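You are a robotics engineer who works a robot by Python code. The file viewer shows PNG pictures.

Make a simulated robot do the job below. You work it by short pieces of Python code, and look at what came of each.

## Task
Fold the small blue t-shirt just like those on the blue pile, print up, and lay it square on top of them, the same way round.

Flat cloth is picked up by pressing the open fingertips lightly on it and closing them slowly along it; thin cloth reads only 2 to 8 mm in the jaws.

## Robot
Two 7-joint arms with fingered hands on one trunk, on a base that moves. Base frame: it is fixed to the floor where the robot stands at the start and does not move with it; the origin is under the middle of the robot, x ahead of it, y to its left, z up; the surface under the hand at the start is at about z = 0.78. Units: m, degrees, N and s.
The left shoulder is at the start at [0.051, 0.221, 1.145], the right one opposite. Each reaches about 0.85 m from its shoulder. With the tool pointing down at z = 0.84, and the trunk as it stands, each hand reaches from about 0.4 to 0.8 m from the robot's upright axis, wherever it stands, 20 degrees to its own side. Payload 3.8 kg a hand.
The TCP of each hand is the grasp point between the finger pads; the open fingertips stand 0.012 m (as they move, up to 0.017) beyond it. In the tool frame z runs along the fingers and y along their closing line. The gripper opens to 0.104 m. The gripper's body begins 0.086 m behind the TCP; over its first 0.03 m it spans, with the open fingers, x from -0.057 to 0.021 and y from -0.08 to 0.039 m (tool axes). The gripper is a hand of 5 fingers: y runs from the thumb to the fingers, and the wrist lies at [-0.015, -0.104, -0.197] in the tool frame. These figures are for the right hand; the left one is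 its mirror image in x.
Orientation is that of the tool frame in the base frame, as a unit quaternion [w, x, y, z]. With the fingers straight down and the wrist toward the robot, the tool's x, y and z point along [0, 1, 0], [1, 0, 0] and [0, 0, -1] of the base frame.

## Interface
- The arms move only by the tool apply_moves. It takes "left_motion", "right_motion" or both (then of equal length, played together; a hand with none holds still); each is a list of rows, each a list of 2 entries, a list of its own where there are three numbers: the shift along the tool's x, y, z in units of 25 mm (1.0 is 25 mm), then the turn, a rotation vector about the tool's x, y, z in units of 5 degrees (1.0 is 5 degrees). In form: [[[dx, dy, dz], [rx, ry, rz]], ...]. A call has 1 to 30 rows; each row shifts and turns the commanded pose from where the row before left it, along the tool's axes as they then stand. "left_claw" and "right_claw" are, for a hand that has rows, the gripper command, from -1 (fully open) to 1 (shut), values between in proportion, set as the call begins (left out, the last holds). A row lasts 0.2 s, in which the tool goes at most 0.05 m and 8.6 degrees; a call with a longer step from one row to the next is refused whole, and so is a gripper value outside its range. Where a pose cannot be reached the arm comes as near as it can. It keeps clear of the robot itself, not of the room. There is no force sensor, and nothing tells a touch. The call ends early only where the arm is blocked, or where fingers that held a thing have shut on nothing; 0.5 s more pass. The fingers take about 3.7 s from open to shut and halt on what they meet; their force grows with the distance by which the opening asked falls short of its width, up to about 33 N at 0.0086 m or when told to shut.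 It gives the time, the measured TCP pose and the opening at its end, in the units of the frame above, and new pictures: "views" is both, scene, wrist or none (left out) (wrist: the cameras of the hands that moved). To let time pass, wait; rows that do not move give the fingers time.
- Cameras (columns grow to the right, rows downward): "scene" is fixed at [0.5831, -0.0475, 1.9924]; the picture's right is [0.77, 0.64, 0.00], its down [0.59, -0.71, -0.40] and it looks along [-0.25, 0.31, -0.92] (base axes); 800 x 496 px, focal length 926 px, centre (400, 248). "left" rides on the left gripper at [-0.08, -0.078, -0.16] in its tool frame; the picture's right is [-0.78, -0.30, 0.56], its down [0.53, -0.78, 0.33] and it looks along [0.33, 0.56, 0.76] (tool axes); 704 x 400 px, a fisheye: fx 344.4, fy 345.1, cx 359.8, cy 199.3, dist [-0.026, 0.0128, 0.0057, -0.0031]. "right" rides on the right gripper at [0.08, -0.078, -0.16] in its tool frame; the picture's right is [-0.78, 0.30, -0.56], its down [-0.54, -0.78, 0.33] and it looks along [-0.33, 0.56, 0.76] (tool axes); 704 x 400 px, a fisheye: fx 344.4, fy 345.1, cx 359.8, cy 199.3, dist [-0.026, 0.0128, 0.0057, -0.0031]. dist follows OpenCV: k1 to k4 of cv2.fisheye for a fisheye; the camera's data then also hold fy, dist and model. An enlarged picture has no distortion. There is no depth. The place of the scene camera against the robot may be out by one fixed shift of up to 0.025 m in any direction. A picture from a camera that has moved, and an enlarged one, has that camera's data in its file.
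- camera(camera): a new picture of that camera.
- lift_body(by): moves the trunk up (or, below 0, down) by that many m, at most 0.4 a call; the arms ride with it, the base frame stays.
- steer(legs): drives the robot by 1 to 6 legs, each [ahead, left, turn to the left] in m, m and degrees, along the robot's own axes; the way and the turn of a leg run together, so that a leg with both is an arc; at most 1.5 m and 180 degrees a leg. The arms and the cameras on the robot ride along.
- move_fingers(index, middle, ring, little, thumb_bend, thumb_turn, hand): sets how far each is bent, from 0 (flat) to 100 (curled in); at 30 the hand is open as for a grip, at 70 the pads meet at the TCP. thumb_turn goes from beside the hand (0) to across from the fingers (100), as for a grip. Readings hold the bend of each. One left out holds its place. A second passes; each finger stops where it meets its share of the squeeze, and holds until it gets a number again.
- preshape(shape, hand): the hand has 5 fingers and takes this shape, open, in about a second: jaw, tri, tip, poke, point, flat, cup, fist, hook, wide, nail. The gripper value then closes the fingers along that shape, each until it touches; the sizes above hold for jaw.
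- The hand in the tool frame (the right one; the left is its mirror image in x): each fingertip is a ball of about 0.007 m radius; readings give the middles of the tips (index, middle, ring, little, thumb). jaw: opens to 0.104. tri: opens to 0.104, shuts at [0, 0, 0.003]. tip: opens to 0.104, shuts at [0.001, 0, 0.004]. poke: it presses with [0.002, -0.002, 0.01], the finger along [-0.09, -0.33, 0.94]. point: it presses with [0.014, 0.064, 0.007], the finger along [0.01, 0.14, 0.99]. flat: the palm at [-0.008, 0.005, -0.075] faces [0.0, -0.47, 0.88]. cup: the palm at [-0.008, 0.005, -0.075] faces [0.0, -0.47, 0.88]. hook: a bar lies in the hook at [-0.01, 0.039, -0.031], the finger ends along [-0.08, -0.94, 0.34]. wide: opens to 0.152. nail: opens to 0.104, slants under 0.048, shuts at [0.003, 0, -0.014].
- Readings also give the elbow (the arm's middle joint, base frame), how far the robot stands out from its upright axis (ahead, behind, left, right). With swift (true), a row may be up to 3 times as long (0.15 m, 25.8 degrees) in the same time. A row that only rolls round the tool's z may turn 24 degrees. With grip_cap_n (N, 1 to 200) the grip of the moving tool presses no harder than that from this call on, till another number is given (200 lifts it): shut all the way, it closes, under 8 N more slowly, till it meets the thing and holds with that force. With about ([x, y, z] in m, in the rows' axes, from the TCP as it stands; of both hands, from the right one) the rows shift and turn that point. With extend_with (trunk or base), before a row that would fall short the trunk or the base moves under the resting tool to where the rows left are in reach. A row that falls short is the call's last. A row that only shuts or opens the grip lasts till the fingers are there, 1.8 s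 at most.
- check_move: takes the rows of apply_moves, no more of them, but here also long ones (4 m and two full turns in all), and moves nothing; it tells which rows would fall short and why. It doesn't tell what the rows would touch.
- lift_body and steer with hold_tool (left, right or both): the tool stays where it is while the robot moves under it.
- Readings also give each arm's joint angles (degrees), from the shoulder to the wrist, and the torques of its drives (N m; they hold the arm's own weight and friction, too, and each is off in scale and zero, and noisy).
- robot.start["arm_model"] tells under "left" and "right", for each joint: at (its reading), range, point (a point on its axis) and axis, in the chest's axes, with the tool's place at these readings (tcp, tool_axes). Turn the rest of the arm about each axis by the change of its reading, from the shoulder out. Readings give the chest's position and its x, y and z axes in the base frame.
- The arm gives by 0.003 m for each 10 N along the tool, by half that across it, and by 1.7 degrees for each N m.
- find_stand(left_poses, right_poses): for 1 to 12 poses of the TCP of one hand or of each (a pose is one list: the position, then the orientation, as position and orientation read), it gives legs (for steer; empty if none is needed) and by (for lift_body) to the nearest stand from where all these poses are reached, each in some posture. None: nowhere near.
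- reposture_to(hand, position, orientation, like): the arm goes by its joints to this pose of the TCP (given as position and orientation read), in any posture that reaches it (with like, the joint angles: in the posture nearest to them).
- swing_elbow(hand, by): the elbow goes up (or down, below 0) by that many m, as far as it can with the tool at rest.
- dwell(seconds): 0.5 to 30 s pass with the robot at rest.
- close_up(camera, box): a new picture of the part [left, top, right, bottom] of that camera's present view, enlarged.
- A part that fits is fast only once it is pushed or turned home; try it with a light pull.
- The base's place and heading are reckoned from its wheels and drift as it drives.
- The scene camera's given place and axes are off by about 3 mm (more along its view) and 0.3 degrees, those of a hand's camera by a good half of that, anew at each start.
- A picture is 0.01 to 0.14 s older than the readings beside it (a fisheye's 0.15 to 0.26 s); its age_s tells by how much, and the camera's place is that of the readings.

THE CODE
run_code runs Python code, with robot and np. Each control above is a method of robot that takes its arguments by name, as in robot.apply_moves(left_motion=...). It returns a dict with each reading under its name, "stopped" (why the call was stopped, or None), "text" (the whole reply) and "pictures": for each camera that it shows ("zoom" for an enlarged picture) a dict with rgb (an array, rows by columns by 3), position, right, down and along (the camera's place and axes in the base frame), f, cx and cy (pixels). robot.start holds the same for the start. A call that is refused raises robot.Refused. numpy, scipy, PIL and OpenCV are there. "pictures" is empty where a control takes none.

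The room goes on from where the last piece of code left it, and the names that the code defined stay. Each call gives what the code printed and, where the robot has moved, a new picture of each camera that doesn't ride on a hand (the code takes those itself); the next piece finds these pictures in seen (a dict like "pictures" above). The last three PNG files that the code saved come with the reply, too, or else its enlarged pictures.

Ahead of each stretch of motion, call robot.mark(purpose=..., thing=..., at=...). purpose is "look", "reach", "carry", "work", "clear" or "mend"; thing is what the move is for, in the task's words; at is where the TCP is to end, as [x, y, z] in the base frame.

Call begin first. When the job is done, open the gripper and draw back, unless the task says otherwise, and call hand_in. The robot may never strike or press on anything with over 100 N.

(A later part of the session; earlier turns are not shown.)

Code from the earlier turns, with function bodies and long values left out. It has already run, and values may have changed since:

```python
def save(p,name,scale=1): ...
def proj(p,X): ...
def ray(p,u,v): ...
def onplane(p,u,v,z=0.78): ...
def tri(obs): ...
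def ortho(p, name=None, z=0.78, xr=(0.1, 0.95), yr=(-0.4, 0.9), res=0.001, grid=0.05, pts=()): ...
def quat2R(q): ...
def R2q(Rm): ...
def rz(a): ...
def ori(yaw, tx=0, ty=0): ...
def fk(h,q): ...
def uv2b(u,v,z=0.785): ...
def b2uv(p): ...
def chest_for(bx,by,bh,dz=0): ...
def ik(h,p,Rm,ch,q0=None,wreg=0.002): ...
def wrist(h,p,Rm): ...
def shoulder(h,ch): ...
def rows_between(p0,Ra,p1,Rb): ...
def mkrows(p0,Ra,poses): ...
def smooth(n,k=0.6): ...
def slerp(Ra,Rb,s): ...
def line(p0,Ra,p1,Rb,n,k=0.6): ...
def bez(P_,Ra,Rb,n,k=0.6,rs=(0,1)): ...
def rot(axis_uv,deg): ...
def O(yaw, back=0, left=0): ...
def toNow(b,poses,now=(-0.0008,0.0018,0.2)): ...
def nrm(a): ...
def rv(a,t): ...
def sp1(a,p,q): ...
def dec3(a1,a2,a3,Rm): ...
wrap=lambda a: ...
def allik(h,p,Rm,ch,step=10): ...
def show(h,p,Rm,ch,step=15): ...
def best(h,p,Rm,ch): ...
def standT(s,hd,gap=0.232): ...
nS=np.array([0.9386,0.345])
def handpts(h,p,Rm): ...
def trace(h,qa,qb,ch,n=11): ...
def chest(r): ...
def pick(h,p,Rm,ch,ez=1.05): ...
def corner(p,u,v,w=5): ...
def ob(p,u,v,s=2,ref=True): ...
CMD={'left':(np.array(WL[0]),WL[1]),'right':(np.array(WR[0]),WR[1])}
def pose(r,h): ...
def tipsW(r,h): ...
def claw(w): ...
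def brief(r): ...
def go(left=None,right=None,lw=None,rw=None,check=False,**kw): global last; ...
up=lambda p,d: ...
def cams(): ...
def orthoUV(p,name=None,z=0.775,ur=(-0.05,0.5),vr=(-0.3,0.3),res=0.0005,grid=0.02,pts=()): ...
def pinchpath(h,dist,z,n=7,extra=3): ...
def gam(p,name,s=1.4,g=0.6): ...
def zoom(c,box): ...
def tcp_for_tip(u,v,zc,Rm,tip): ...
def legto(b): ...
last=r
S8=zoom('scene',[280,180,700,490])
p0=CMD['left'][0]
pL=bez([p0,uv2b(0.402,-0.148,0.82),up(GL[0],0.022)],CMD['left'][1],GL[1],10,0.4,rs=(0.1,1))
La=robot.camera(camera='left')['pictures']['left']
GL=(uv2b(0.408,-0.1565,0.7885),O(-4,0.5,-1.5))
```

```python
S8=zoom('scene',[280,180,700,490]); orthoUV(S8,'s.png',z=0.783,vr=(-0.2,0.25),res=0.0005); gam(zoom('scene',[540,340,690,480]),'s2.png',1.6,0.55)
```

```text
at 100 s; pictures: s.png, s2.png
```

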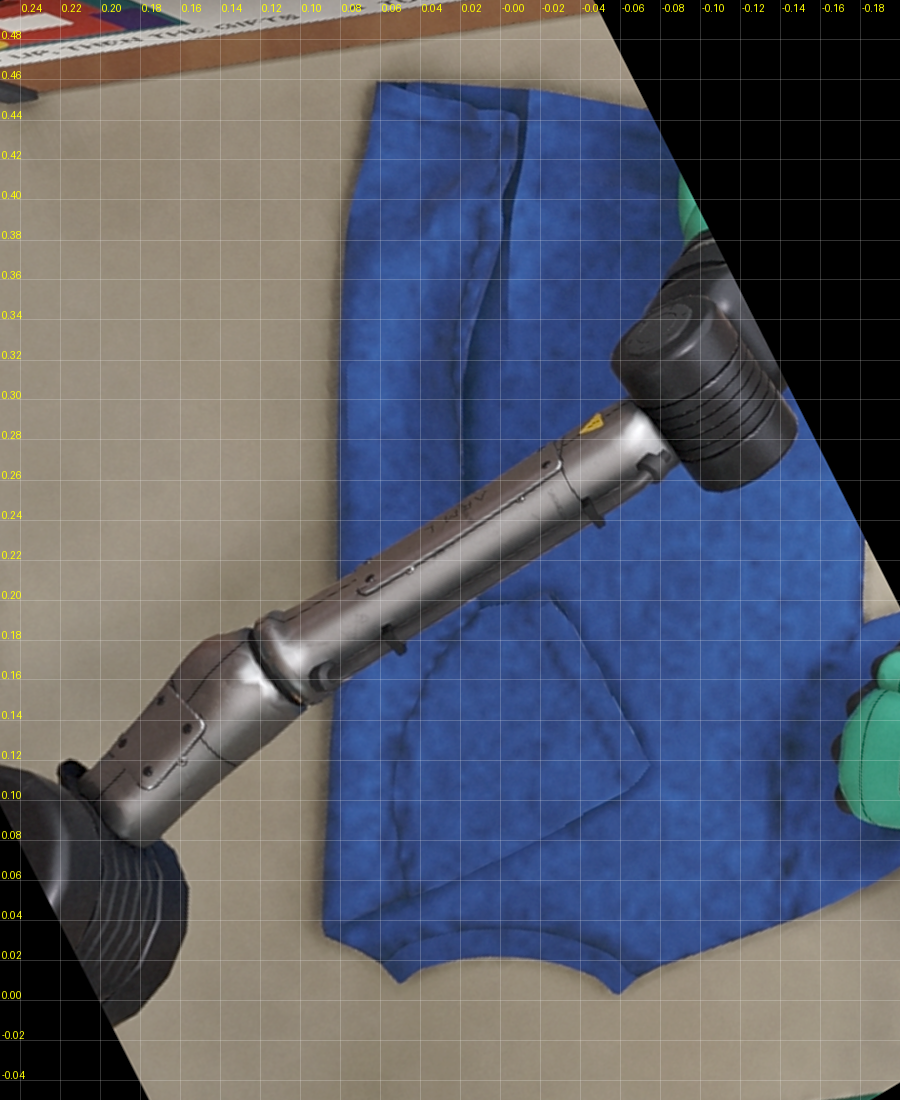

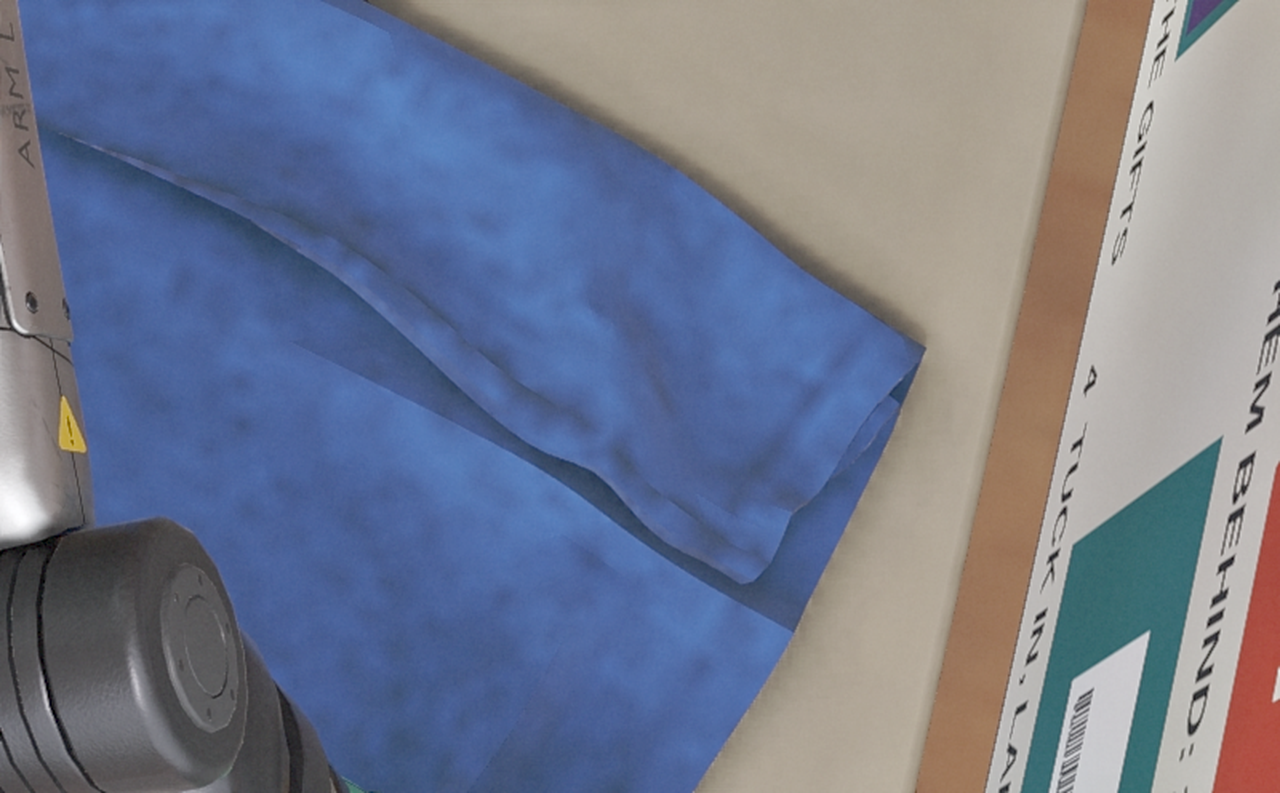

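```python
ER=(uv2b(0.122,0.008,0.810),O(86,0,28)); EL=(uv2b(0.402,-0.066,0.811),O(-4,4,35))
n=16
pR=bez([CMD['right'][0],uv2b(0.119,-0.205,0.905),uv2b(0.121,-0.02,0.925),ER[0]],CMD['right'][1],ER[1],n,0.6)
pL=bez([CMD['left'][0],uv2b(0.400,-0.156,0.845),uv2b(0.401,-0.09,0.852),EL[0]],CMD['left'][1],EL[1],n,0.6)
go(pL,pR,check=True)
print([(b2uv(p)[1].round(3).item(),p[2].round(3).item()) for p,_ in pR]);print([(b2uv(p)[1].round(3).item(),p[2].round(3).item()) for p,_ in pL])
robot.mark(purpose='work',thing='fold the right side and sleeve of the small blue t-shirt over its back',at=[float(x) for x in ER[0]])
r=go(pL[:6],pR[:6])
La,Ra_=cams(); gam(La,'l.png',2,0.7); gam(Ra_,'r.png',2,0.7)
```

```text
every row is in reach
[(-0.21, 0.797), (-0.208, 0.81), (-0.202, 0.825), (-0.192, 0.842), (-0.178, 0.858), (-0.158, 0.871), (-0.135, 0.881), (-0.11, 0.886), (-0.084, 0.886), (-0.06, 0.881), (-0.038, 0.872), (-0.021, 0.859), (-0.008, 0.845), (0.0, 0.831), (0.005, 0.819), (0.008, 0.81)]
[(-0.156, 0.792), (-0.155, 0.798), (-0.154, 0.805), (-0.151, 0.812), (-0.147, 0.82), (-0.14, 0.827), (-0.131, 0.833), (-0.121, 0.836), (-0.11, 0.837), (-0.1, 0.836), (-0.09, 0.833), (-0.082, 0.828), (-0.076, 0.824), (-0.071, 0.819), (-0.068, 0.814), (-0.066, 0.811)]
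t 101.8 stopped None
left [0.6505 0.1984 0.8274] uv [ 0.4006 -0.1409] dev mm [ 0.6 -1.   0.3] deg [ 0.2 -0.2 -0.2] w 0.0 bend [68.0, 70.0, 72.0, 72.0, 70.0, 100.0]
    q [69.3, 27.8, -65.0, 70.3, 33.6, -60.7, 64.3] tq [15.11, 0.36, 7.14, 2.04, -0.62, 0.5, -0.16]
    tips z [0.8244 0.8219 0.8227 0.8313 0.8225] tips tool [-0.0076, 0.0037, 0.0046] [0.0104, 0.0047, 0.0039] [-0.0012, -0.0103, 0.0047]
right [0.3801 0.1187 0.8712] uv [ 0.1193 -0.1583] dev mm [-0.3 -0.2  0.2] deg [ 0.1 -0.1 -0.3] w 0.0 bend [69.0, 71.0, 72.0, 72.0, 70.0, 100.0]
    q [64.5, 21.5, -59.7, 95.8, 77.8, -86.1, -42.3] tq [14.08, -1.6, 7.54, 3.26, 0.34, 0.4, 0.0]
    tips z [0.8656 0.8684 0.8711 0.8848 0.8701] tips tool [0.0076, 0.0036, 0.005] [-0.0101, 0.0016, 0.0027] [-0.0003, 0.003, 0.0006]
["left joints allow a turn about the tool's z of: [80.0, -60.0]", "right joints allow a turn about the tool's z of: [110.0, -140.0]"]
at 102 s; pictures: scene, l.png, r.png
```

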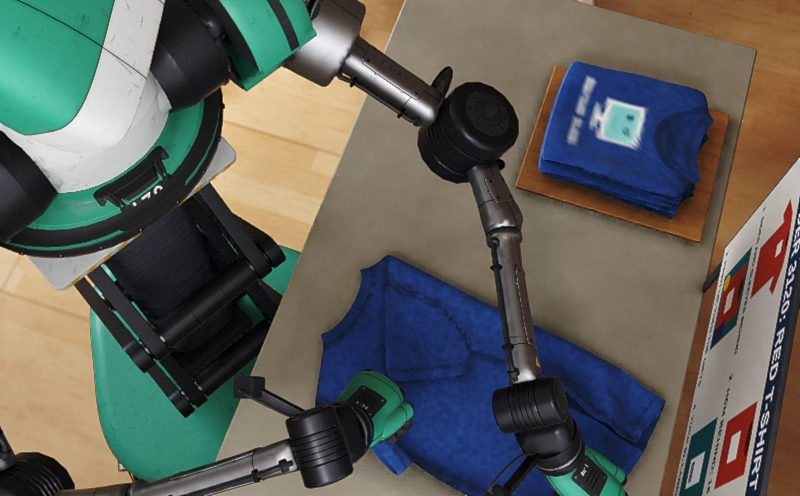

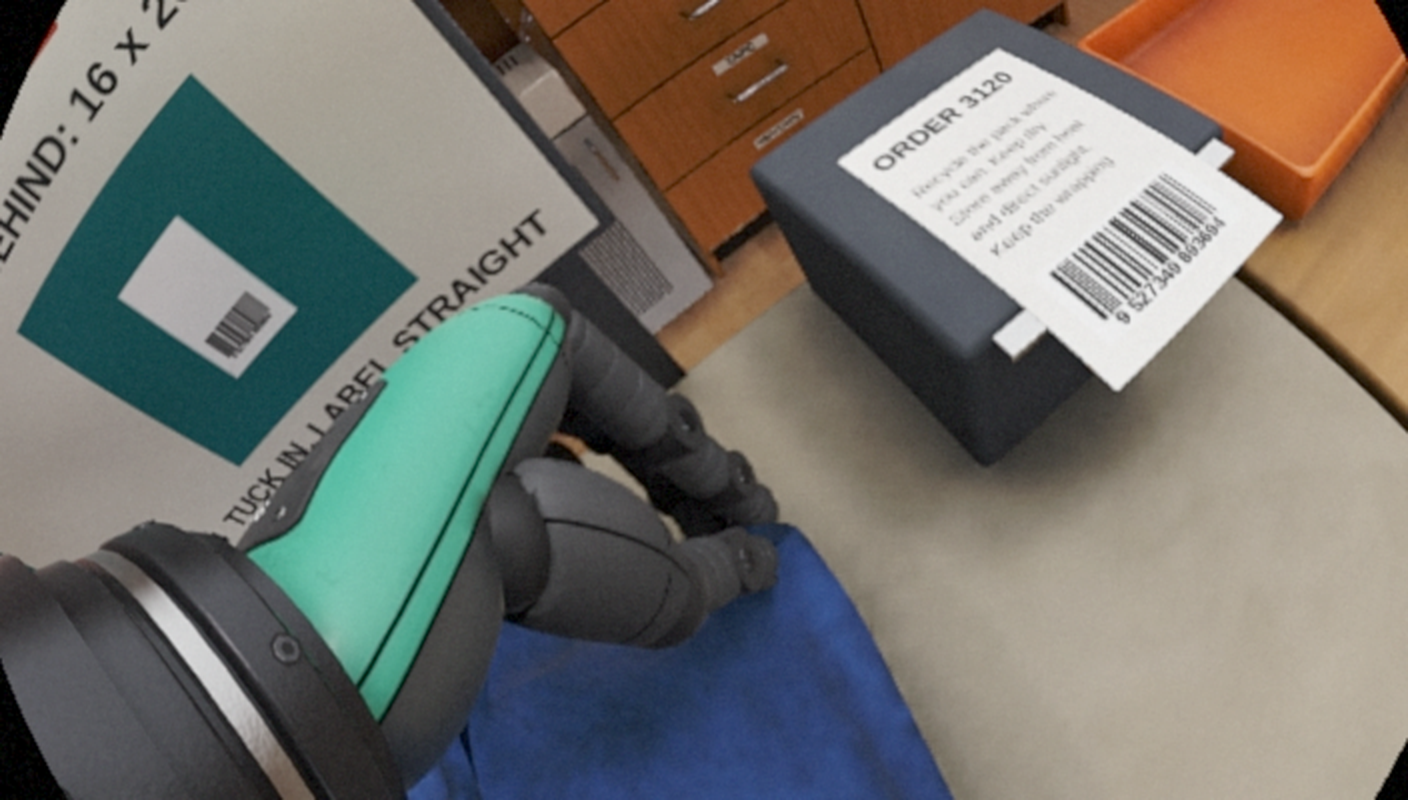

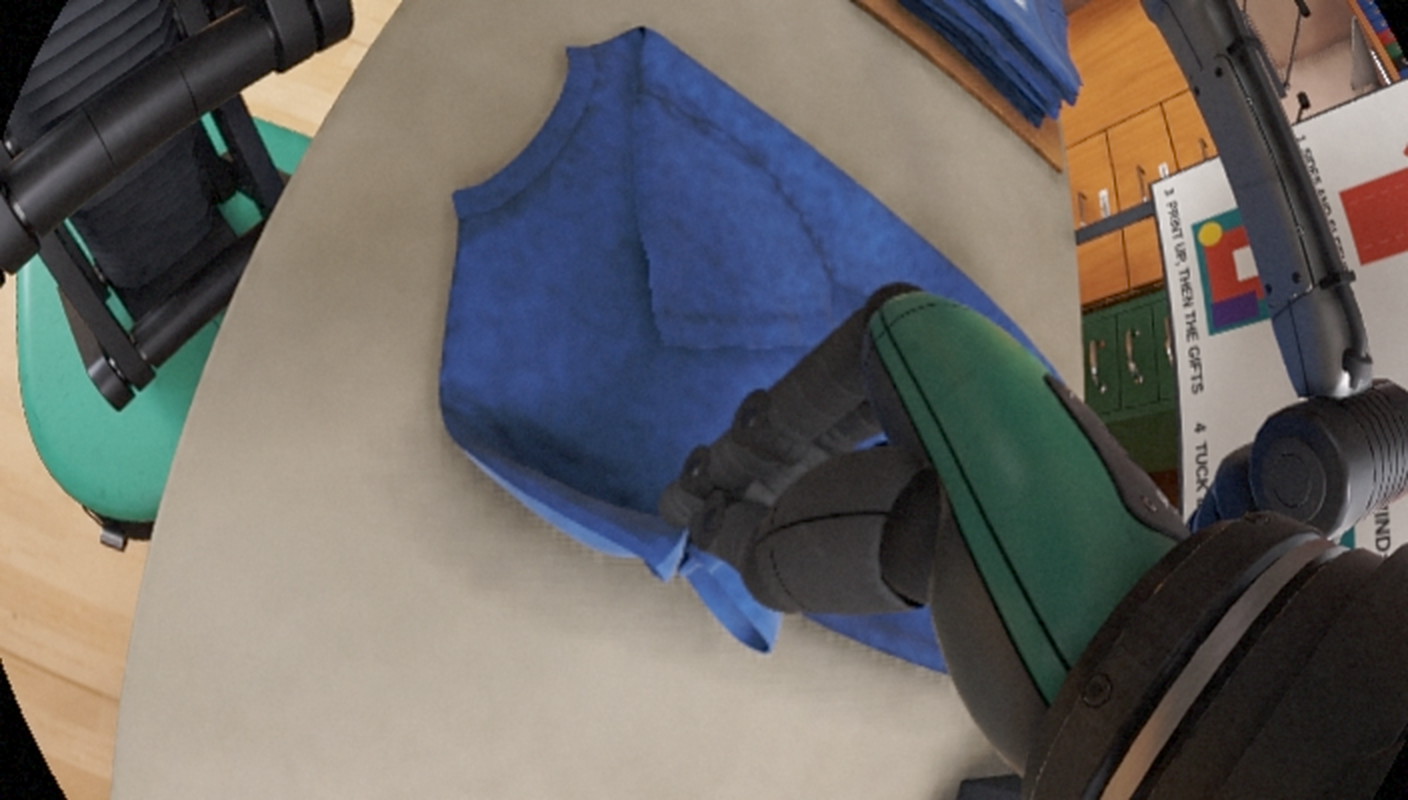

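```python
r=go(pL[6:],pR[6:])
S8=zoom('scene',[280,200,700,496]); La,Ra_=cams()
orthoUV(S8,'s.png',z=0.783,vr=(-0.2,0.15),res=0.0005); gam(La,'l.png',2,0.7); gam(Ra_,'r.png',2,0.7)
```

```text
t 104.8 stopped None
left [0.6357 0.2713 0.8114] uv [ 0.4025 -0.0666] dev mm [ 0.6 -0.5  0.4] deg [ 0.1 -0.1 -0.3] w 0.0 bend [68.0, 70.0, 72.0, 72.0, 70.0, 100.0]
    q [54.0, 46.8, -57.2, 81.1, 43.7, -31.8, 67.6] tq [12.21, 3.55, 7.84, 2.44, -0.48, 0.76, -0.15]
    tips z [0.8123 0.8028 0.7963 0.7967 0.8072] tips tool [-0.0076, 0.0037, 0.0046] [0.0104, 0.0047, 0.0039] [-0.0012, -0.0103, 0.0047]
right [0.3457 0.2815 0.8106] uv [0.1221 0.0081] dev mm [0.1 0.1 0.6] deg [ 0.   0.2 -0.3] w 0.0 bend [70.0, 71.0, 72.0, 72.0, 70.0, 100.0]
    q [78.7, -11.9, -88.4, 69.6, 72.6, -79.7, -25.4] tq [13.37, -4.31, 7.5, 2.93, -0.05, 0.18, 0.05]
    tips z [0.8049 0.8072 0.8116 0.823  0.8082] tips tool [0.0074, 0.0033, 0.0045] [-0.0094, 0.0032, 0.0025] [-0.0012, 0.0052, 0.0]
["left joints allow a turn about the tool's z of: [10.0, -100.0]", "right joints allow a turn about the tool's z of: [100.0, -20.0]"]
at 105 s; pictures: scene, s.png, l.png, r.png
```

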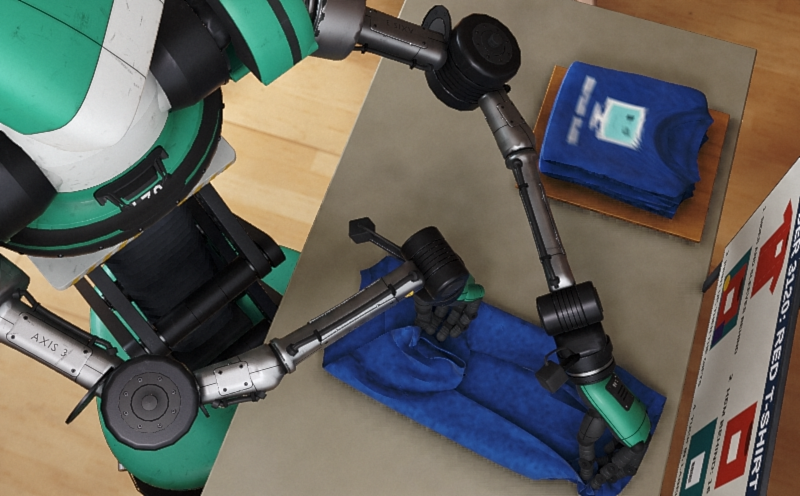

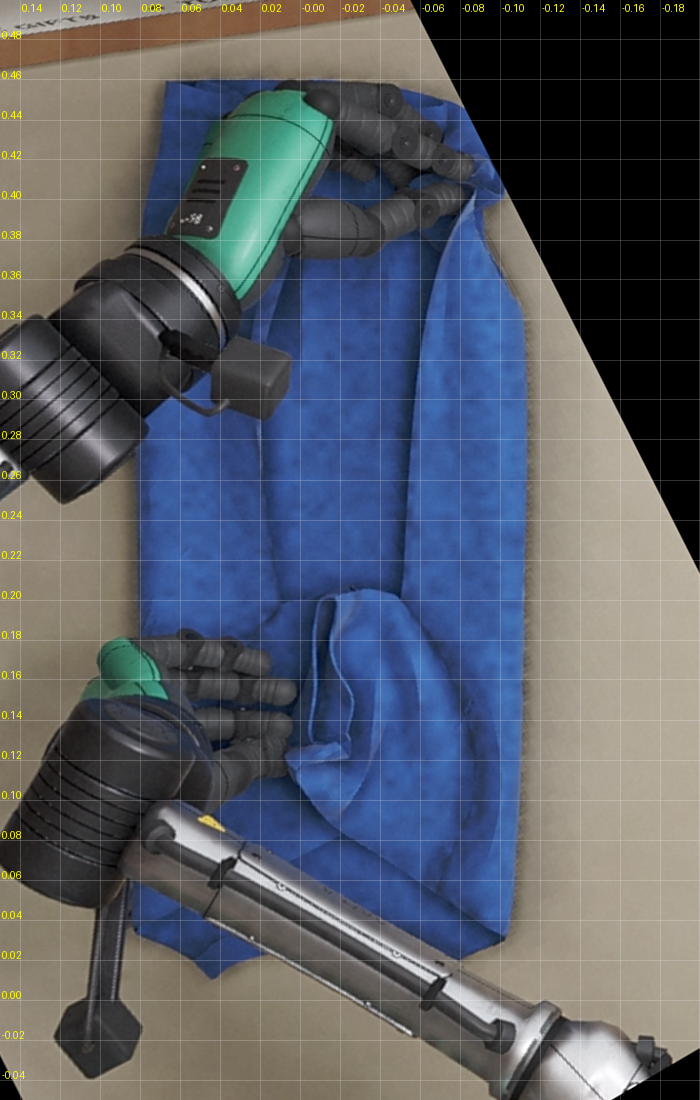

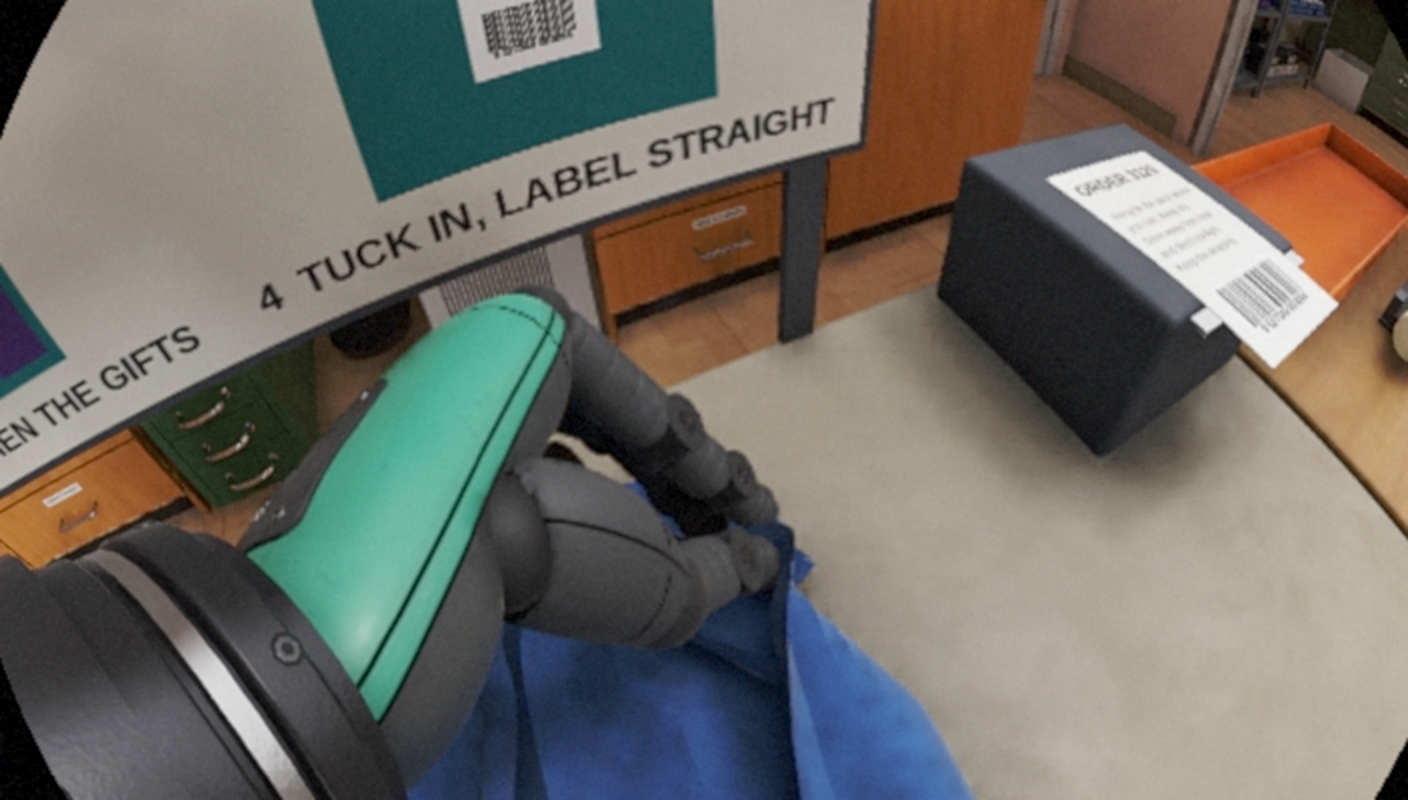

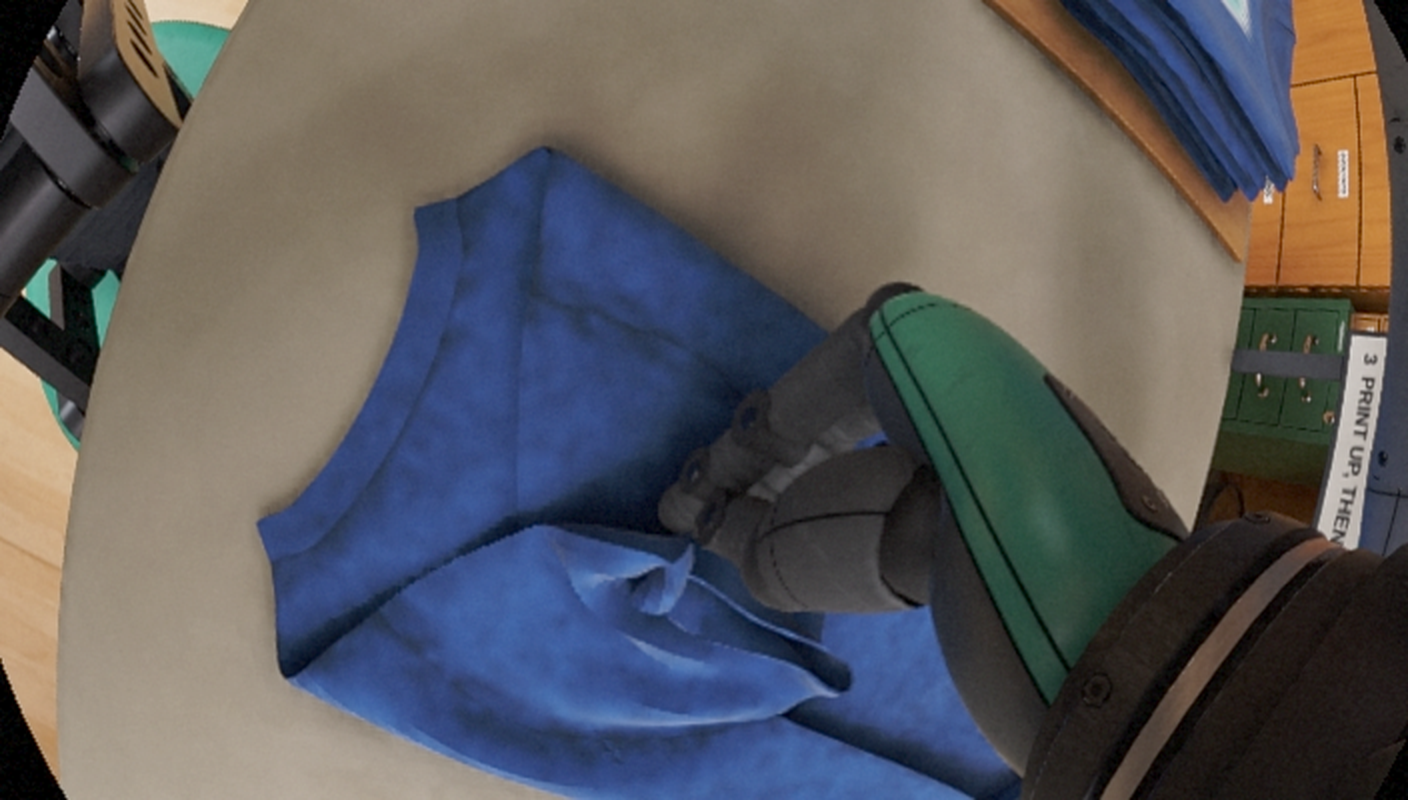

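```python
gam(zoom('scene',[520,380,680,496]),'s2.png',1.6,0.55); gam(zoom('left',[260,200,500,400]),'l.png',1.5,0.6); gam(zoom('right',[240,220,440,380]),'r.png',1.5,0.6)
```

```text
at 105 s; pictures: s2.png, l.png, r.png
```

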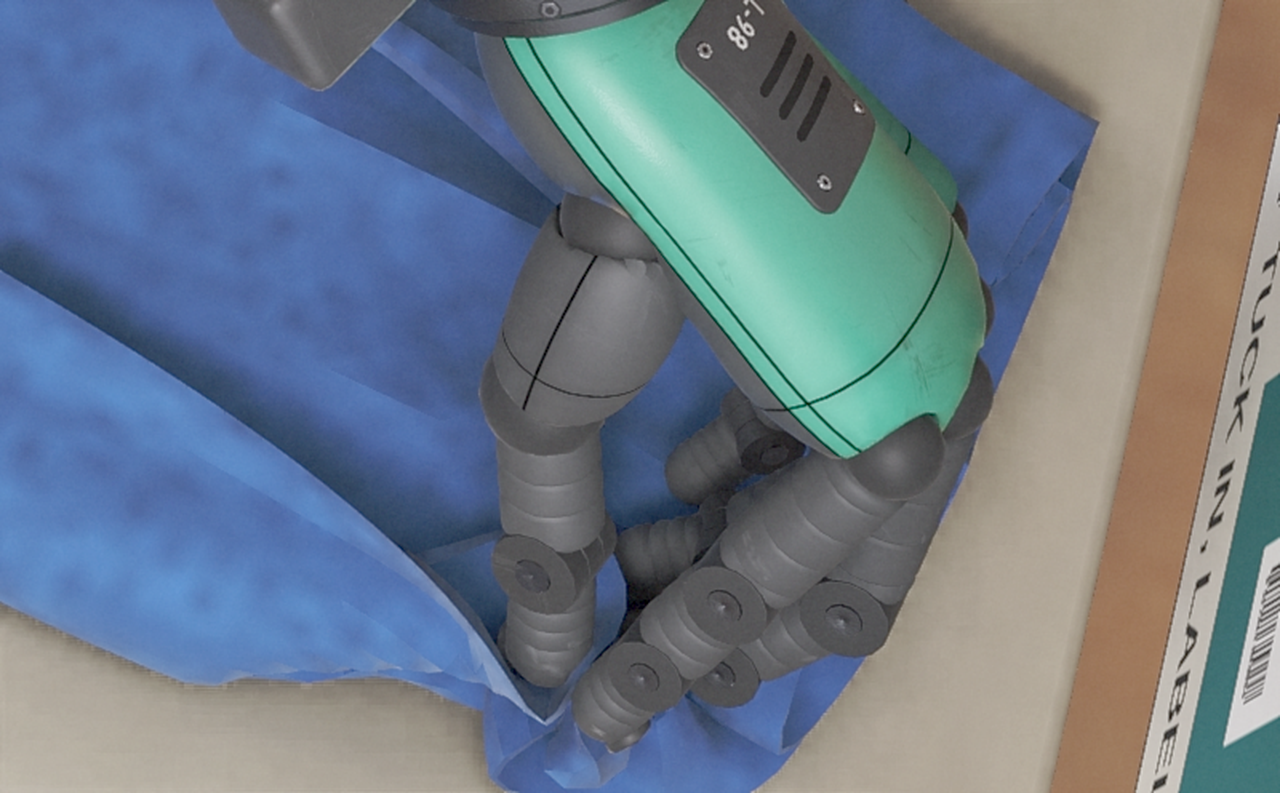

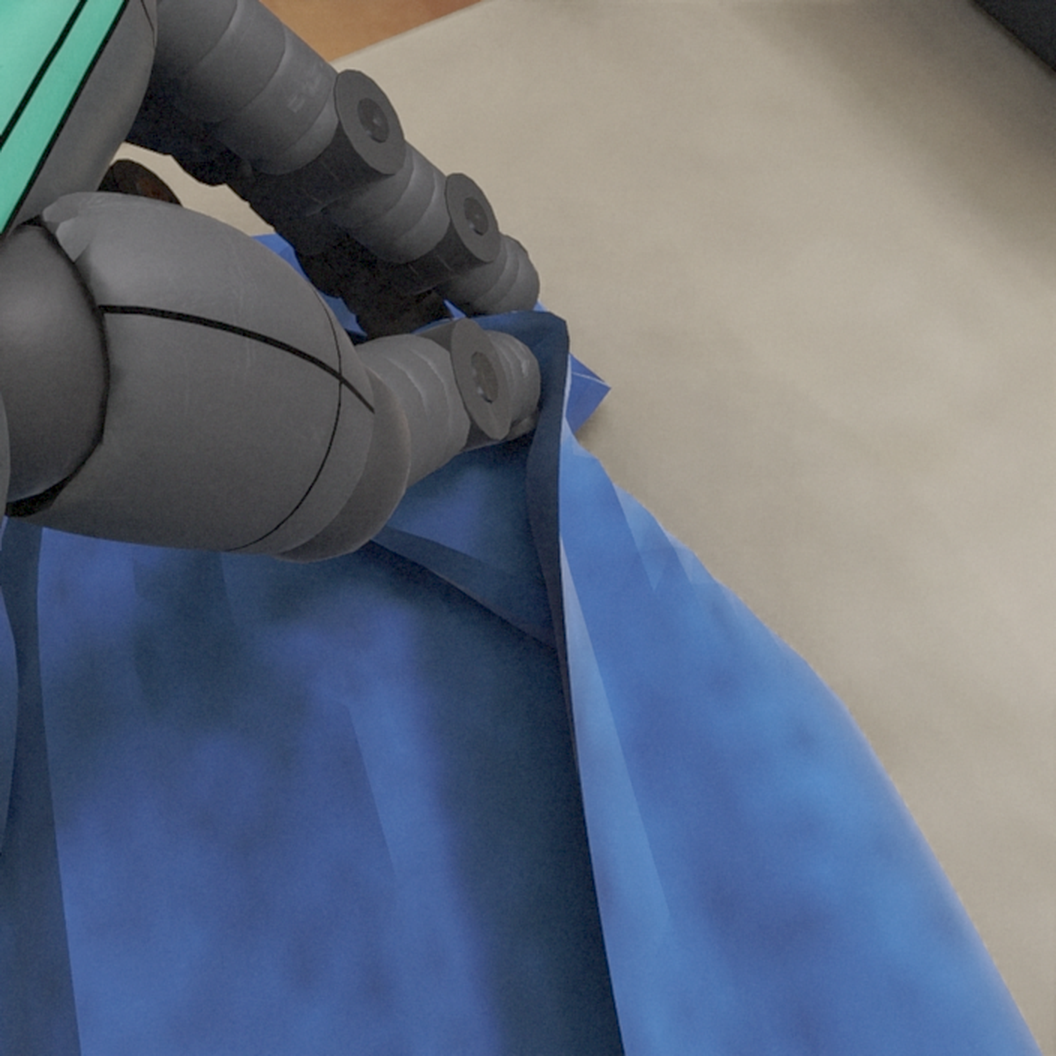

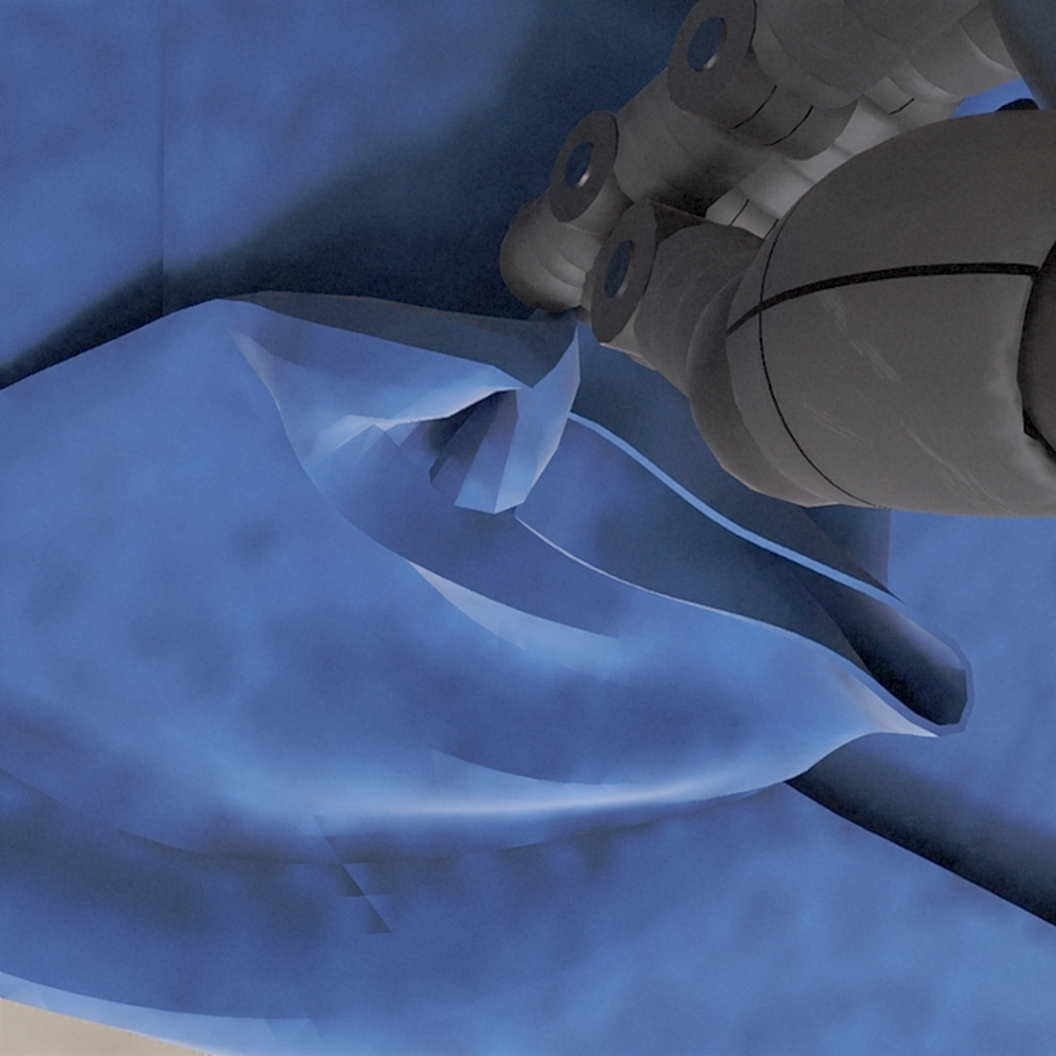

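```python
ER=(uv2b(0.120,0.031,0.808),O(90,0,26)); EL=(uv2b(0.405,-0.050,0.824),O(-4,2,54))
pR=line(*CMD['right'],*ER,5); pL=line(*CMD['left'],*EL,5)
go(pL,pR,check=True)
r=go(pL,pR)
S8=zoom('scene',[280,200,700,496])
orthoUV(S8,'s.png',z=0.783,vr=(-0.2,0.15),res=0.0005); gam(zoom('scene',[520,380,680,496]),'s2.png',1.6,0.55);gam(zoom('right',[240,220,440,380]),'r.png',1.5,0.6)
```

```text
every row is in reach
t 106.6 stopped None
left [0.6345 0.2878 0.8242] uv [ 0.405  -0.0502] dev mm [ 0.1 -0.2  0.2] deg [ 0.4 -0.2 -0.2] w 0.0 bend [68.0, 70.0, 72.0, 72.0, 70.0, 100.0]
    q [53.9, 52.4, -62.4, 76.9, 89.3, -11.3, 38.2] tq [10.83, 4.61, 8.23, 1.72, -0.17, 0.96, -0.11]
    tips z [0.8279 0.8139 0.8028 0.7965 0.8215] tips tool [-0.0076, 0.0037, 0.0046] [0.0104, 0.0047, 0.0039] [-0.0012, -0.0103, 0.0047]
right [0.3397 0.3036 0.8087] uv [0.1212 0.031 ] dev mm [1.1 0.3 0.7] deg [ 0.1  0.2 -0.1] w 0.0 bend [70.0, 71.0, 72.0, 72.0, 70.0, 100.0]
    q [77.8, -15.7, -87.3, 64.6, 74.5, -79.4, -30.7] tq [13.33, -4.11, 6.82, 2.68, 0.08, 0.15, 0.04]
    tips z [0.8032 0.805  0.8087 0.82   0.8064] tips tool [0.0074, 0.0033, 0.0045] [-0.0094, 0.0032, 0.0025] [-0.0012, 0.0052, 0.0]
["left joints allow a turn about the tool's z of: [0.0, 0.0]", "right joints allow a turn about the tool's z of: [90.0, -10.0]"]
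at 107 s; pictures: scene, s.png, s2.png, r.png
```

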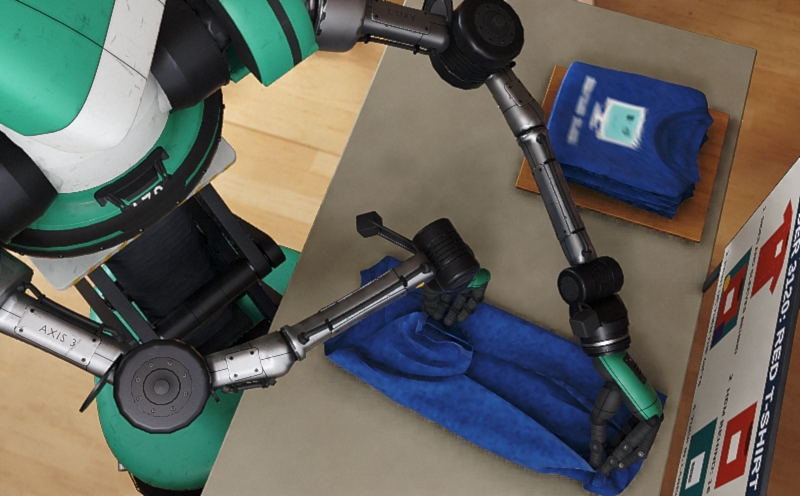

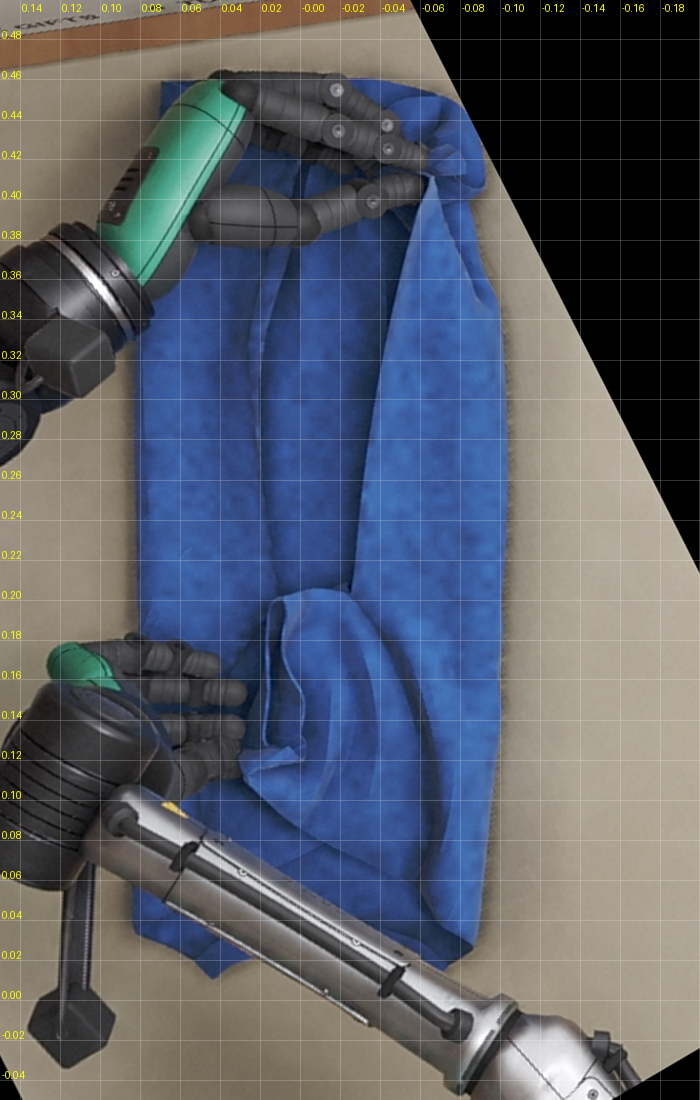

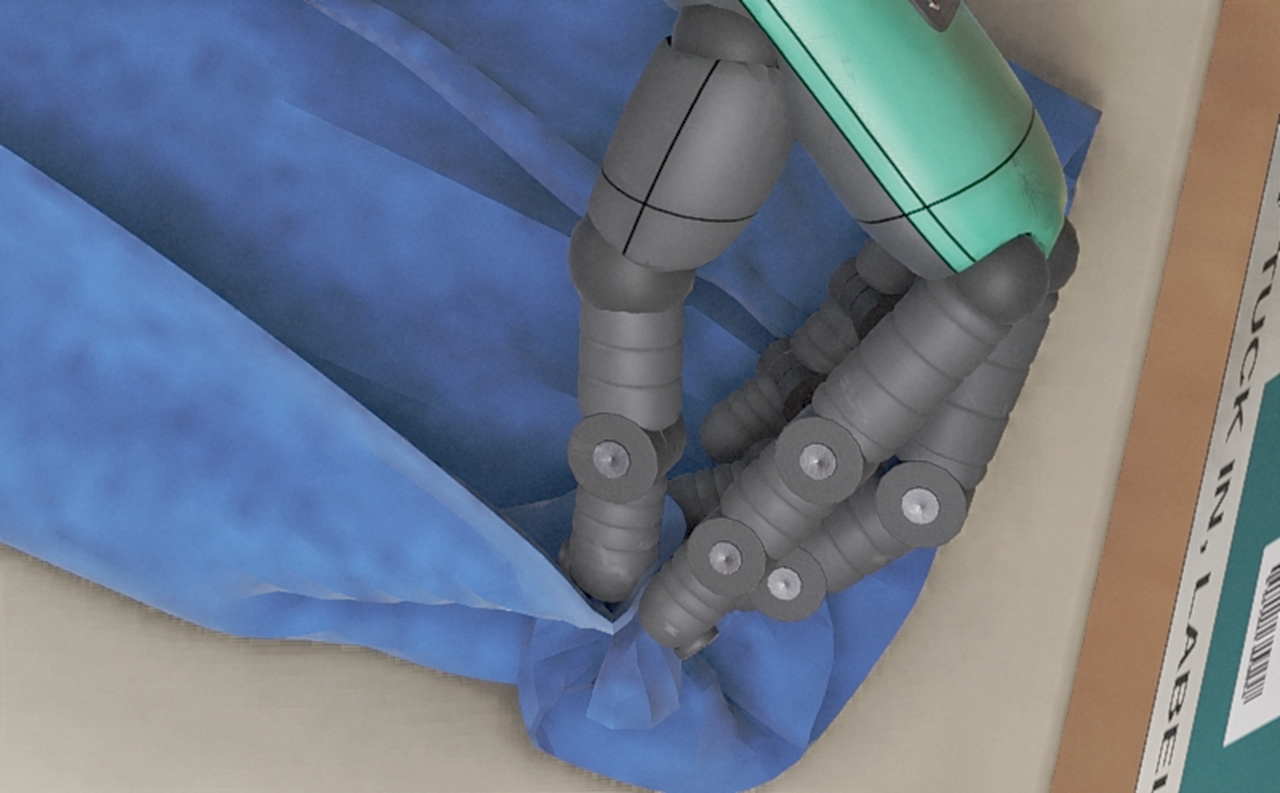

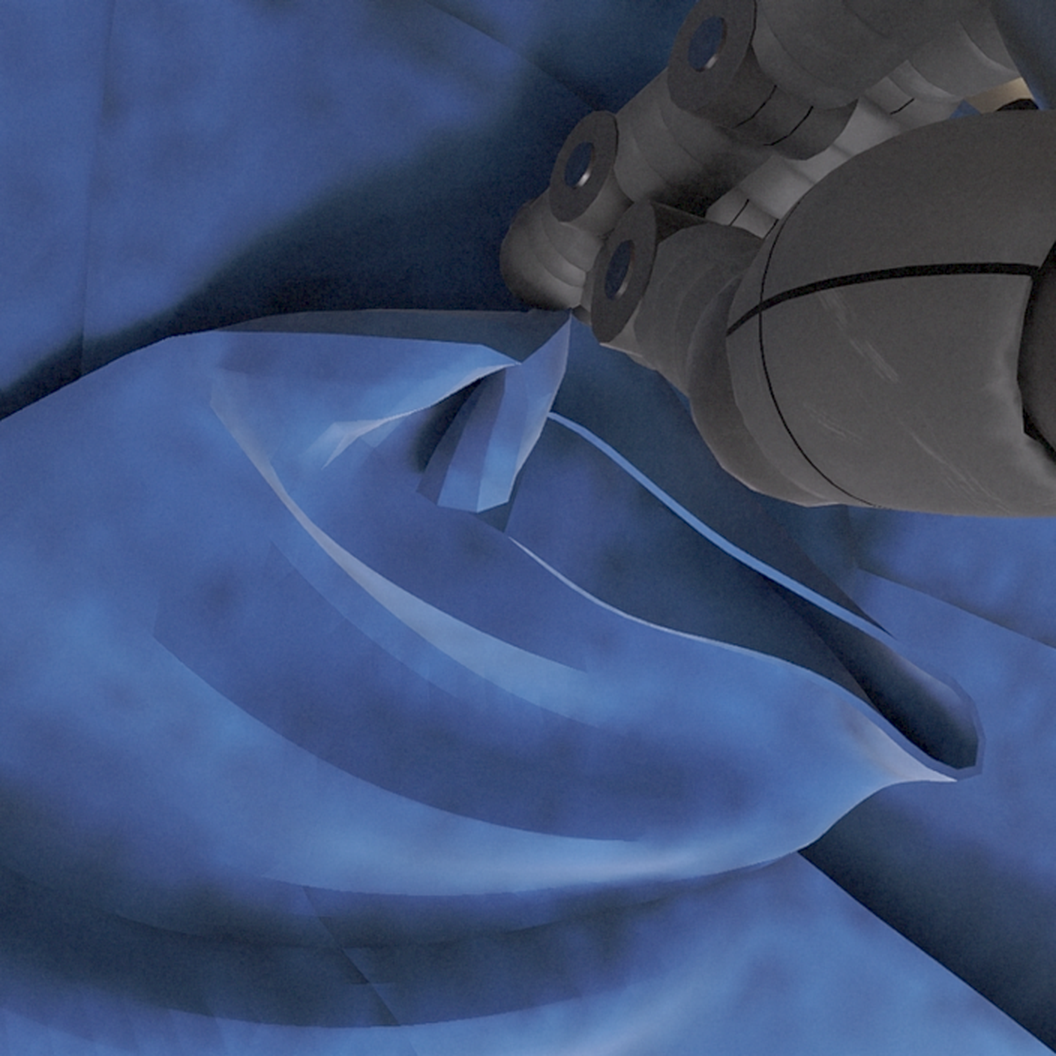

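```python
XL=(uv2b(0.39,0.05,0.865),O(-15,2,28)); XR=(uv2b(0.115,0.05,0.85),O(80,0,12))
pL=[EL,EL]+bez([EL[0],uv2b(0.405,0.01,0.826),XL[0]],EL[1],XL[1],7,0.6,rs=(0.2,1))
pR=[ER,ER]+bez([ER[0],uv2b(0.12,0.06,0.812),XR[0]],ER[1],XR[1],7,0.6)
go(pL,pR,check=True)
robot.mark(purpose='clear',thing='right flap of the small blue t-shirt',at=[float(x) for x in XL[0]])
r=go(pL,pR,lw=0.03,rw=0.022)
S8=zoom('scene',[280,200,700,496])
orthoUV(S8,'s.png',z=0.783,vr=(-0.2,0.15),res=0.0005); gam(zoom('scene',[520,380,680,496]),'s2.png',1.6,0.55);gam(zoom('scene',[340,270,520,430]),'r.png',1.6,0.55)
```

```text
every row is in reach
t 109.8 stopped None
left [0.5986 0.3819 0.8653] uv [0.391  0.0495] dev mm [ 1.1 -0.2  0.3] deg [ 0.  -0.4  0. ] w 0.0313 bend [58.0, 58.0, 58.0, 59.0, 58.0, 100.0]
    q [60.4, 68.3, -63.0, 90.2, 75.7, -29.0, 35.4] tq [9.41, 5.43, 8.97, 0.57, -0.09, 1.08, -0.19]
    tips z [0.8675 0.8607 0.856  0.861  0.8588] tips tool [-0.0057, 0.0217, 0.0042] [0.011, 0.0239, 0.0039] [0.0008, -0.0233, 0.0028]
right [0.3309 0.3215 0.8502] uv [0.1166 0.0504] dev mm [1.5 0.7 0.2] deg [ 0.   0.4 -0.4] w 0.022 bend [61.0, 62.0, 61.0, 62.0, 61.0, 100.0]
    q [81.2, -5.9, -86.3, 80.1, 77.6, -67.5, -16.4] tq [13.22, -4.31, 8.29, 2.07, 0.1, 0.28, 0.02]
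    tips z [0.8416 0.8429 0.8477 0.8589 0.8508] tips tool [0.006, 0.018, 0.0049] [-0.0106, 0.0185, 0.0039] [-0.0001, -0.0201, 0.0036]
["left joints allow a turn about the tool's z of: [0.0, -140.0]", "right joints allow a turn about the tool's z of: [100.0, -40.0]"]
at 110 s; pictures: scene, s.png, s2.png, r.png
```

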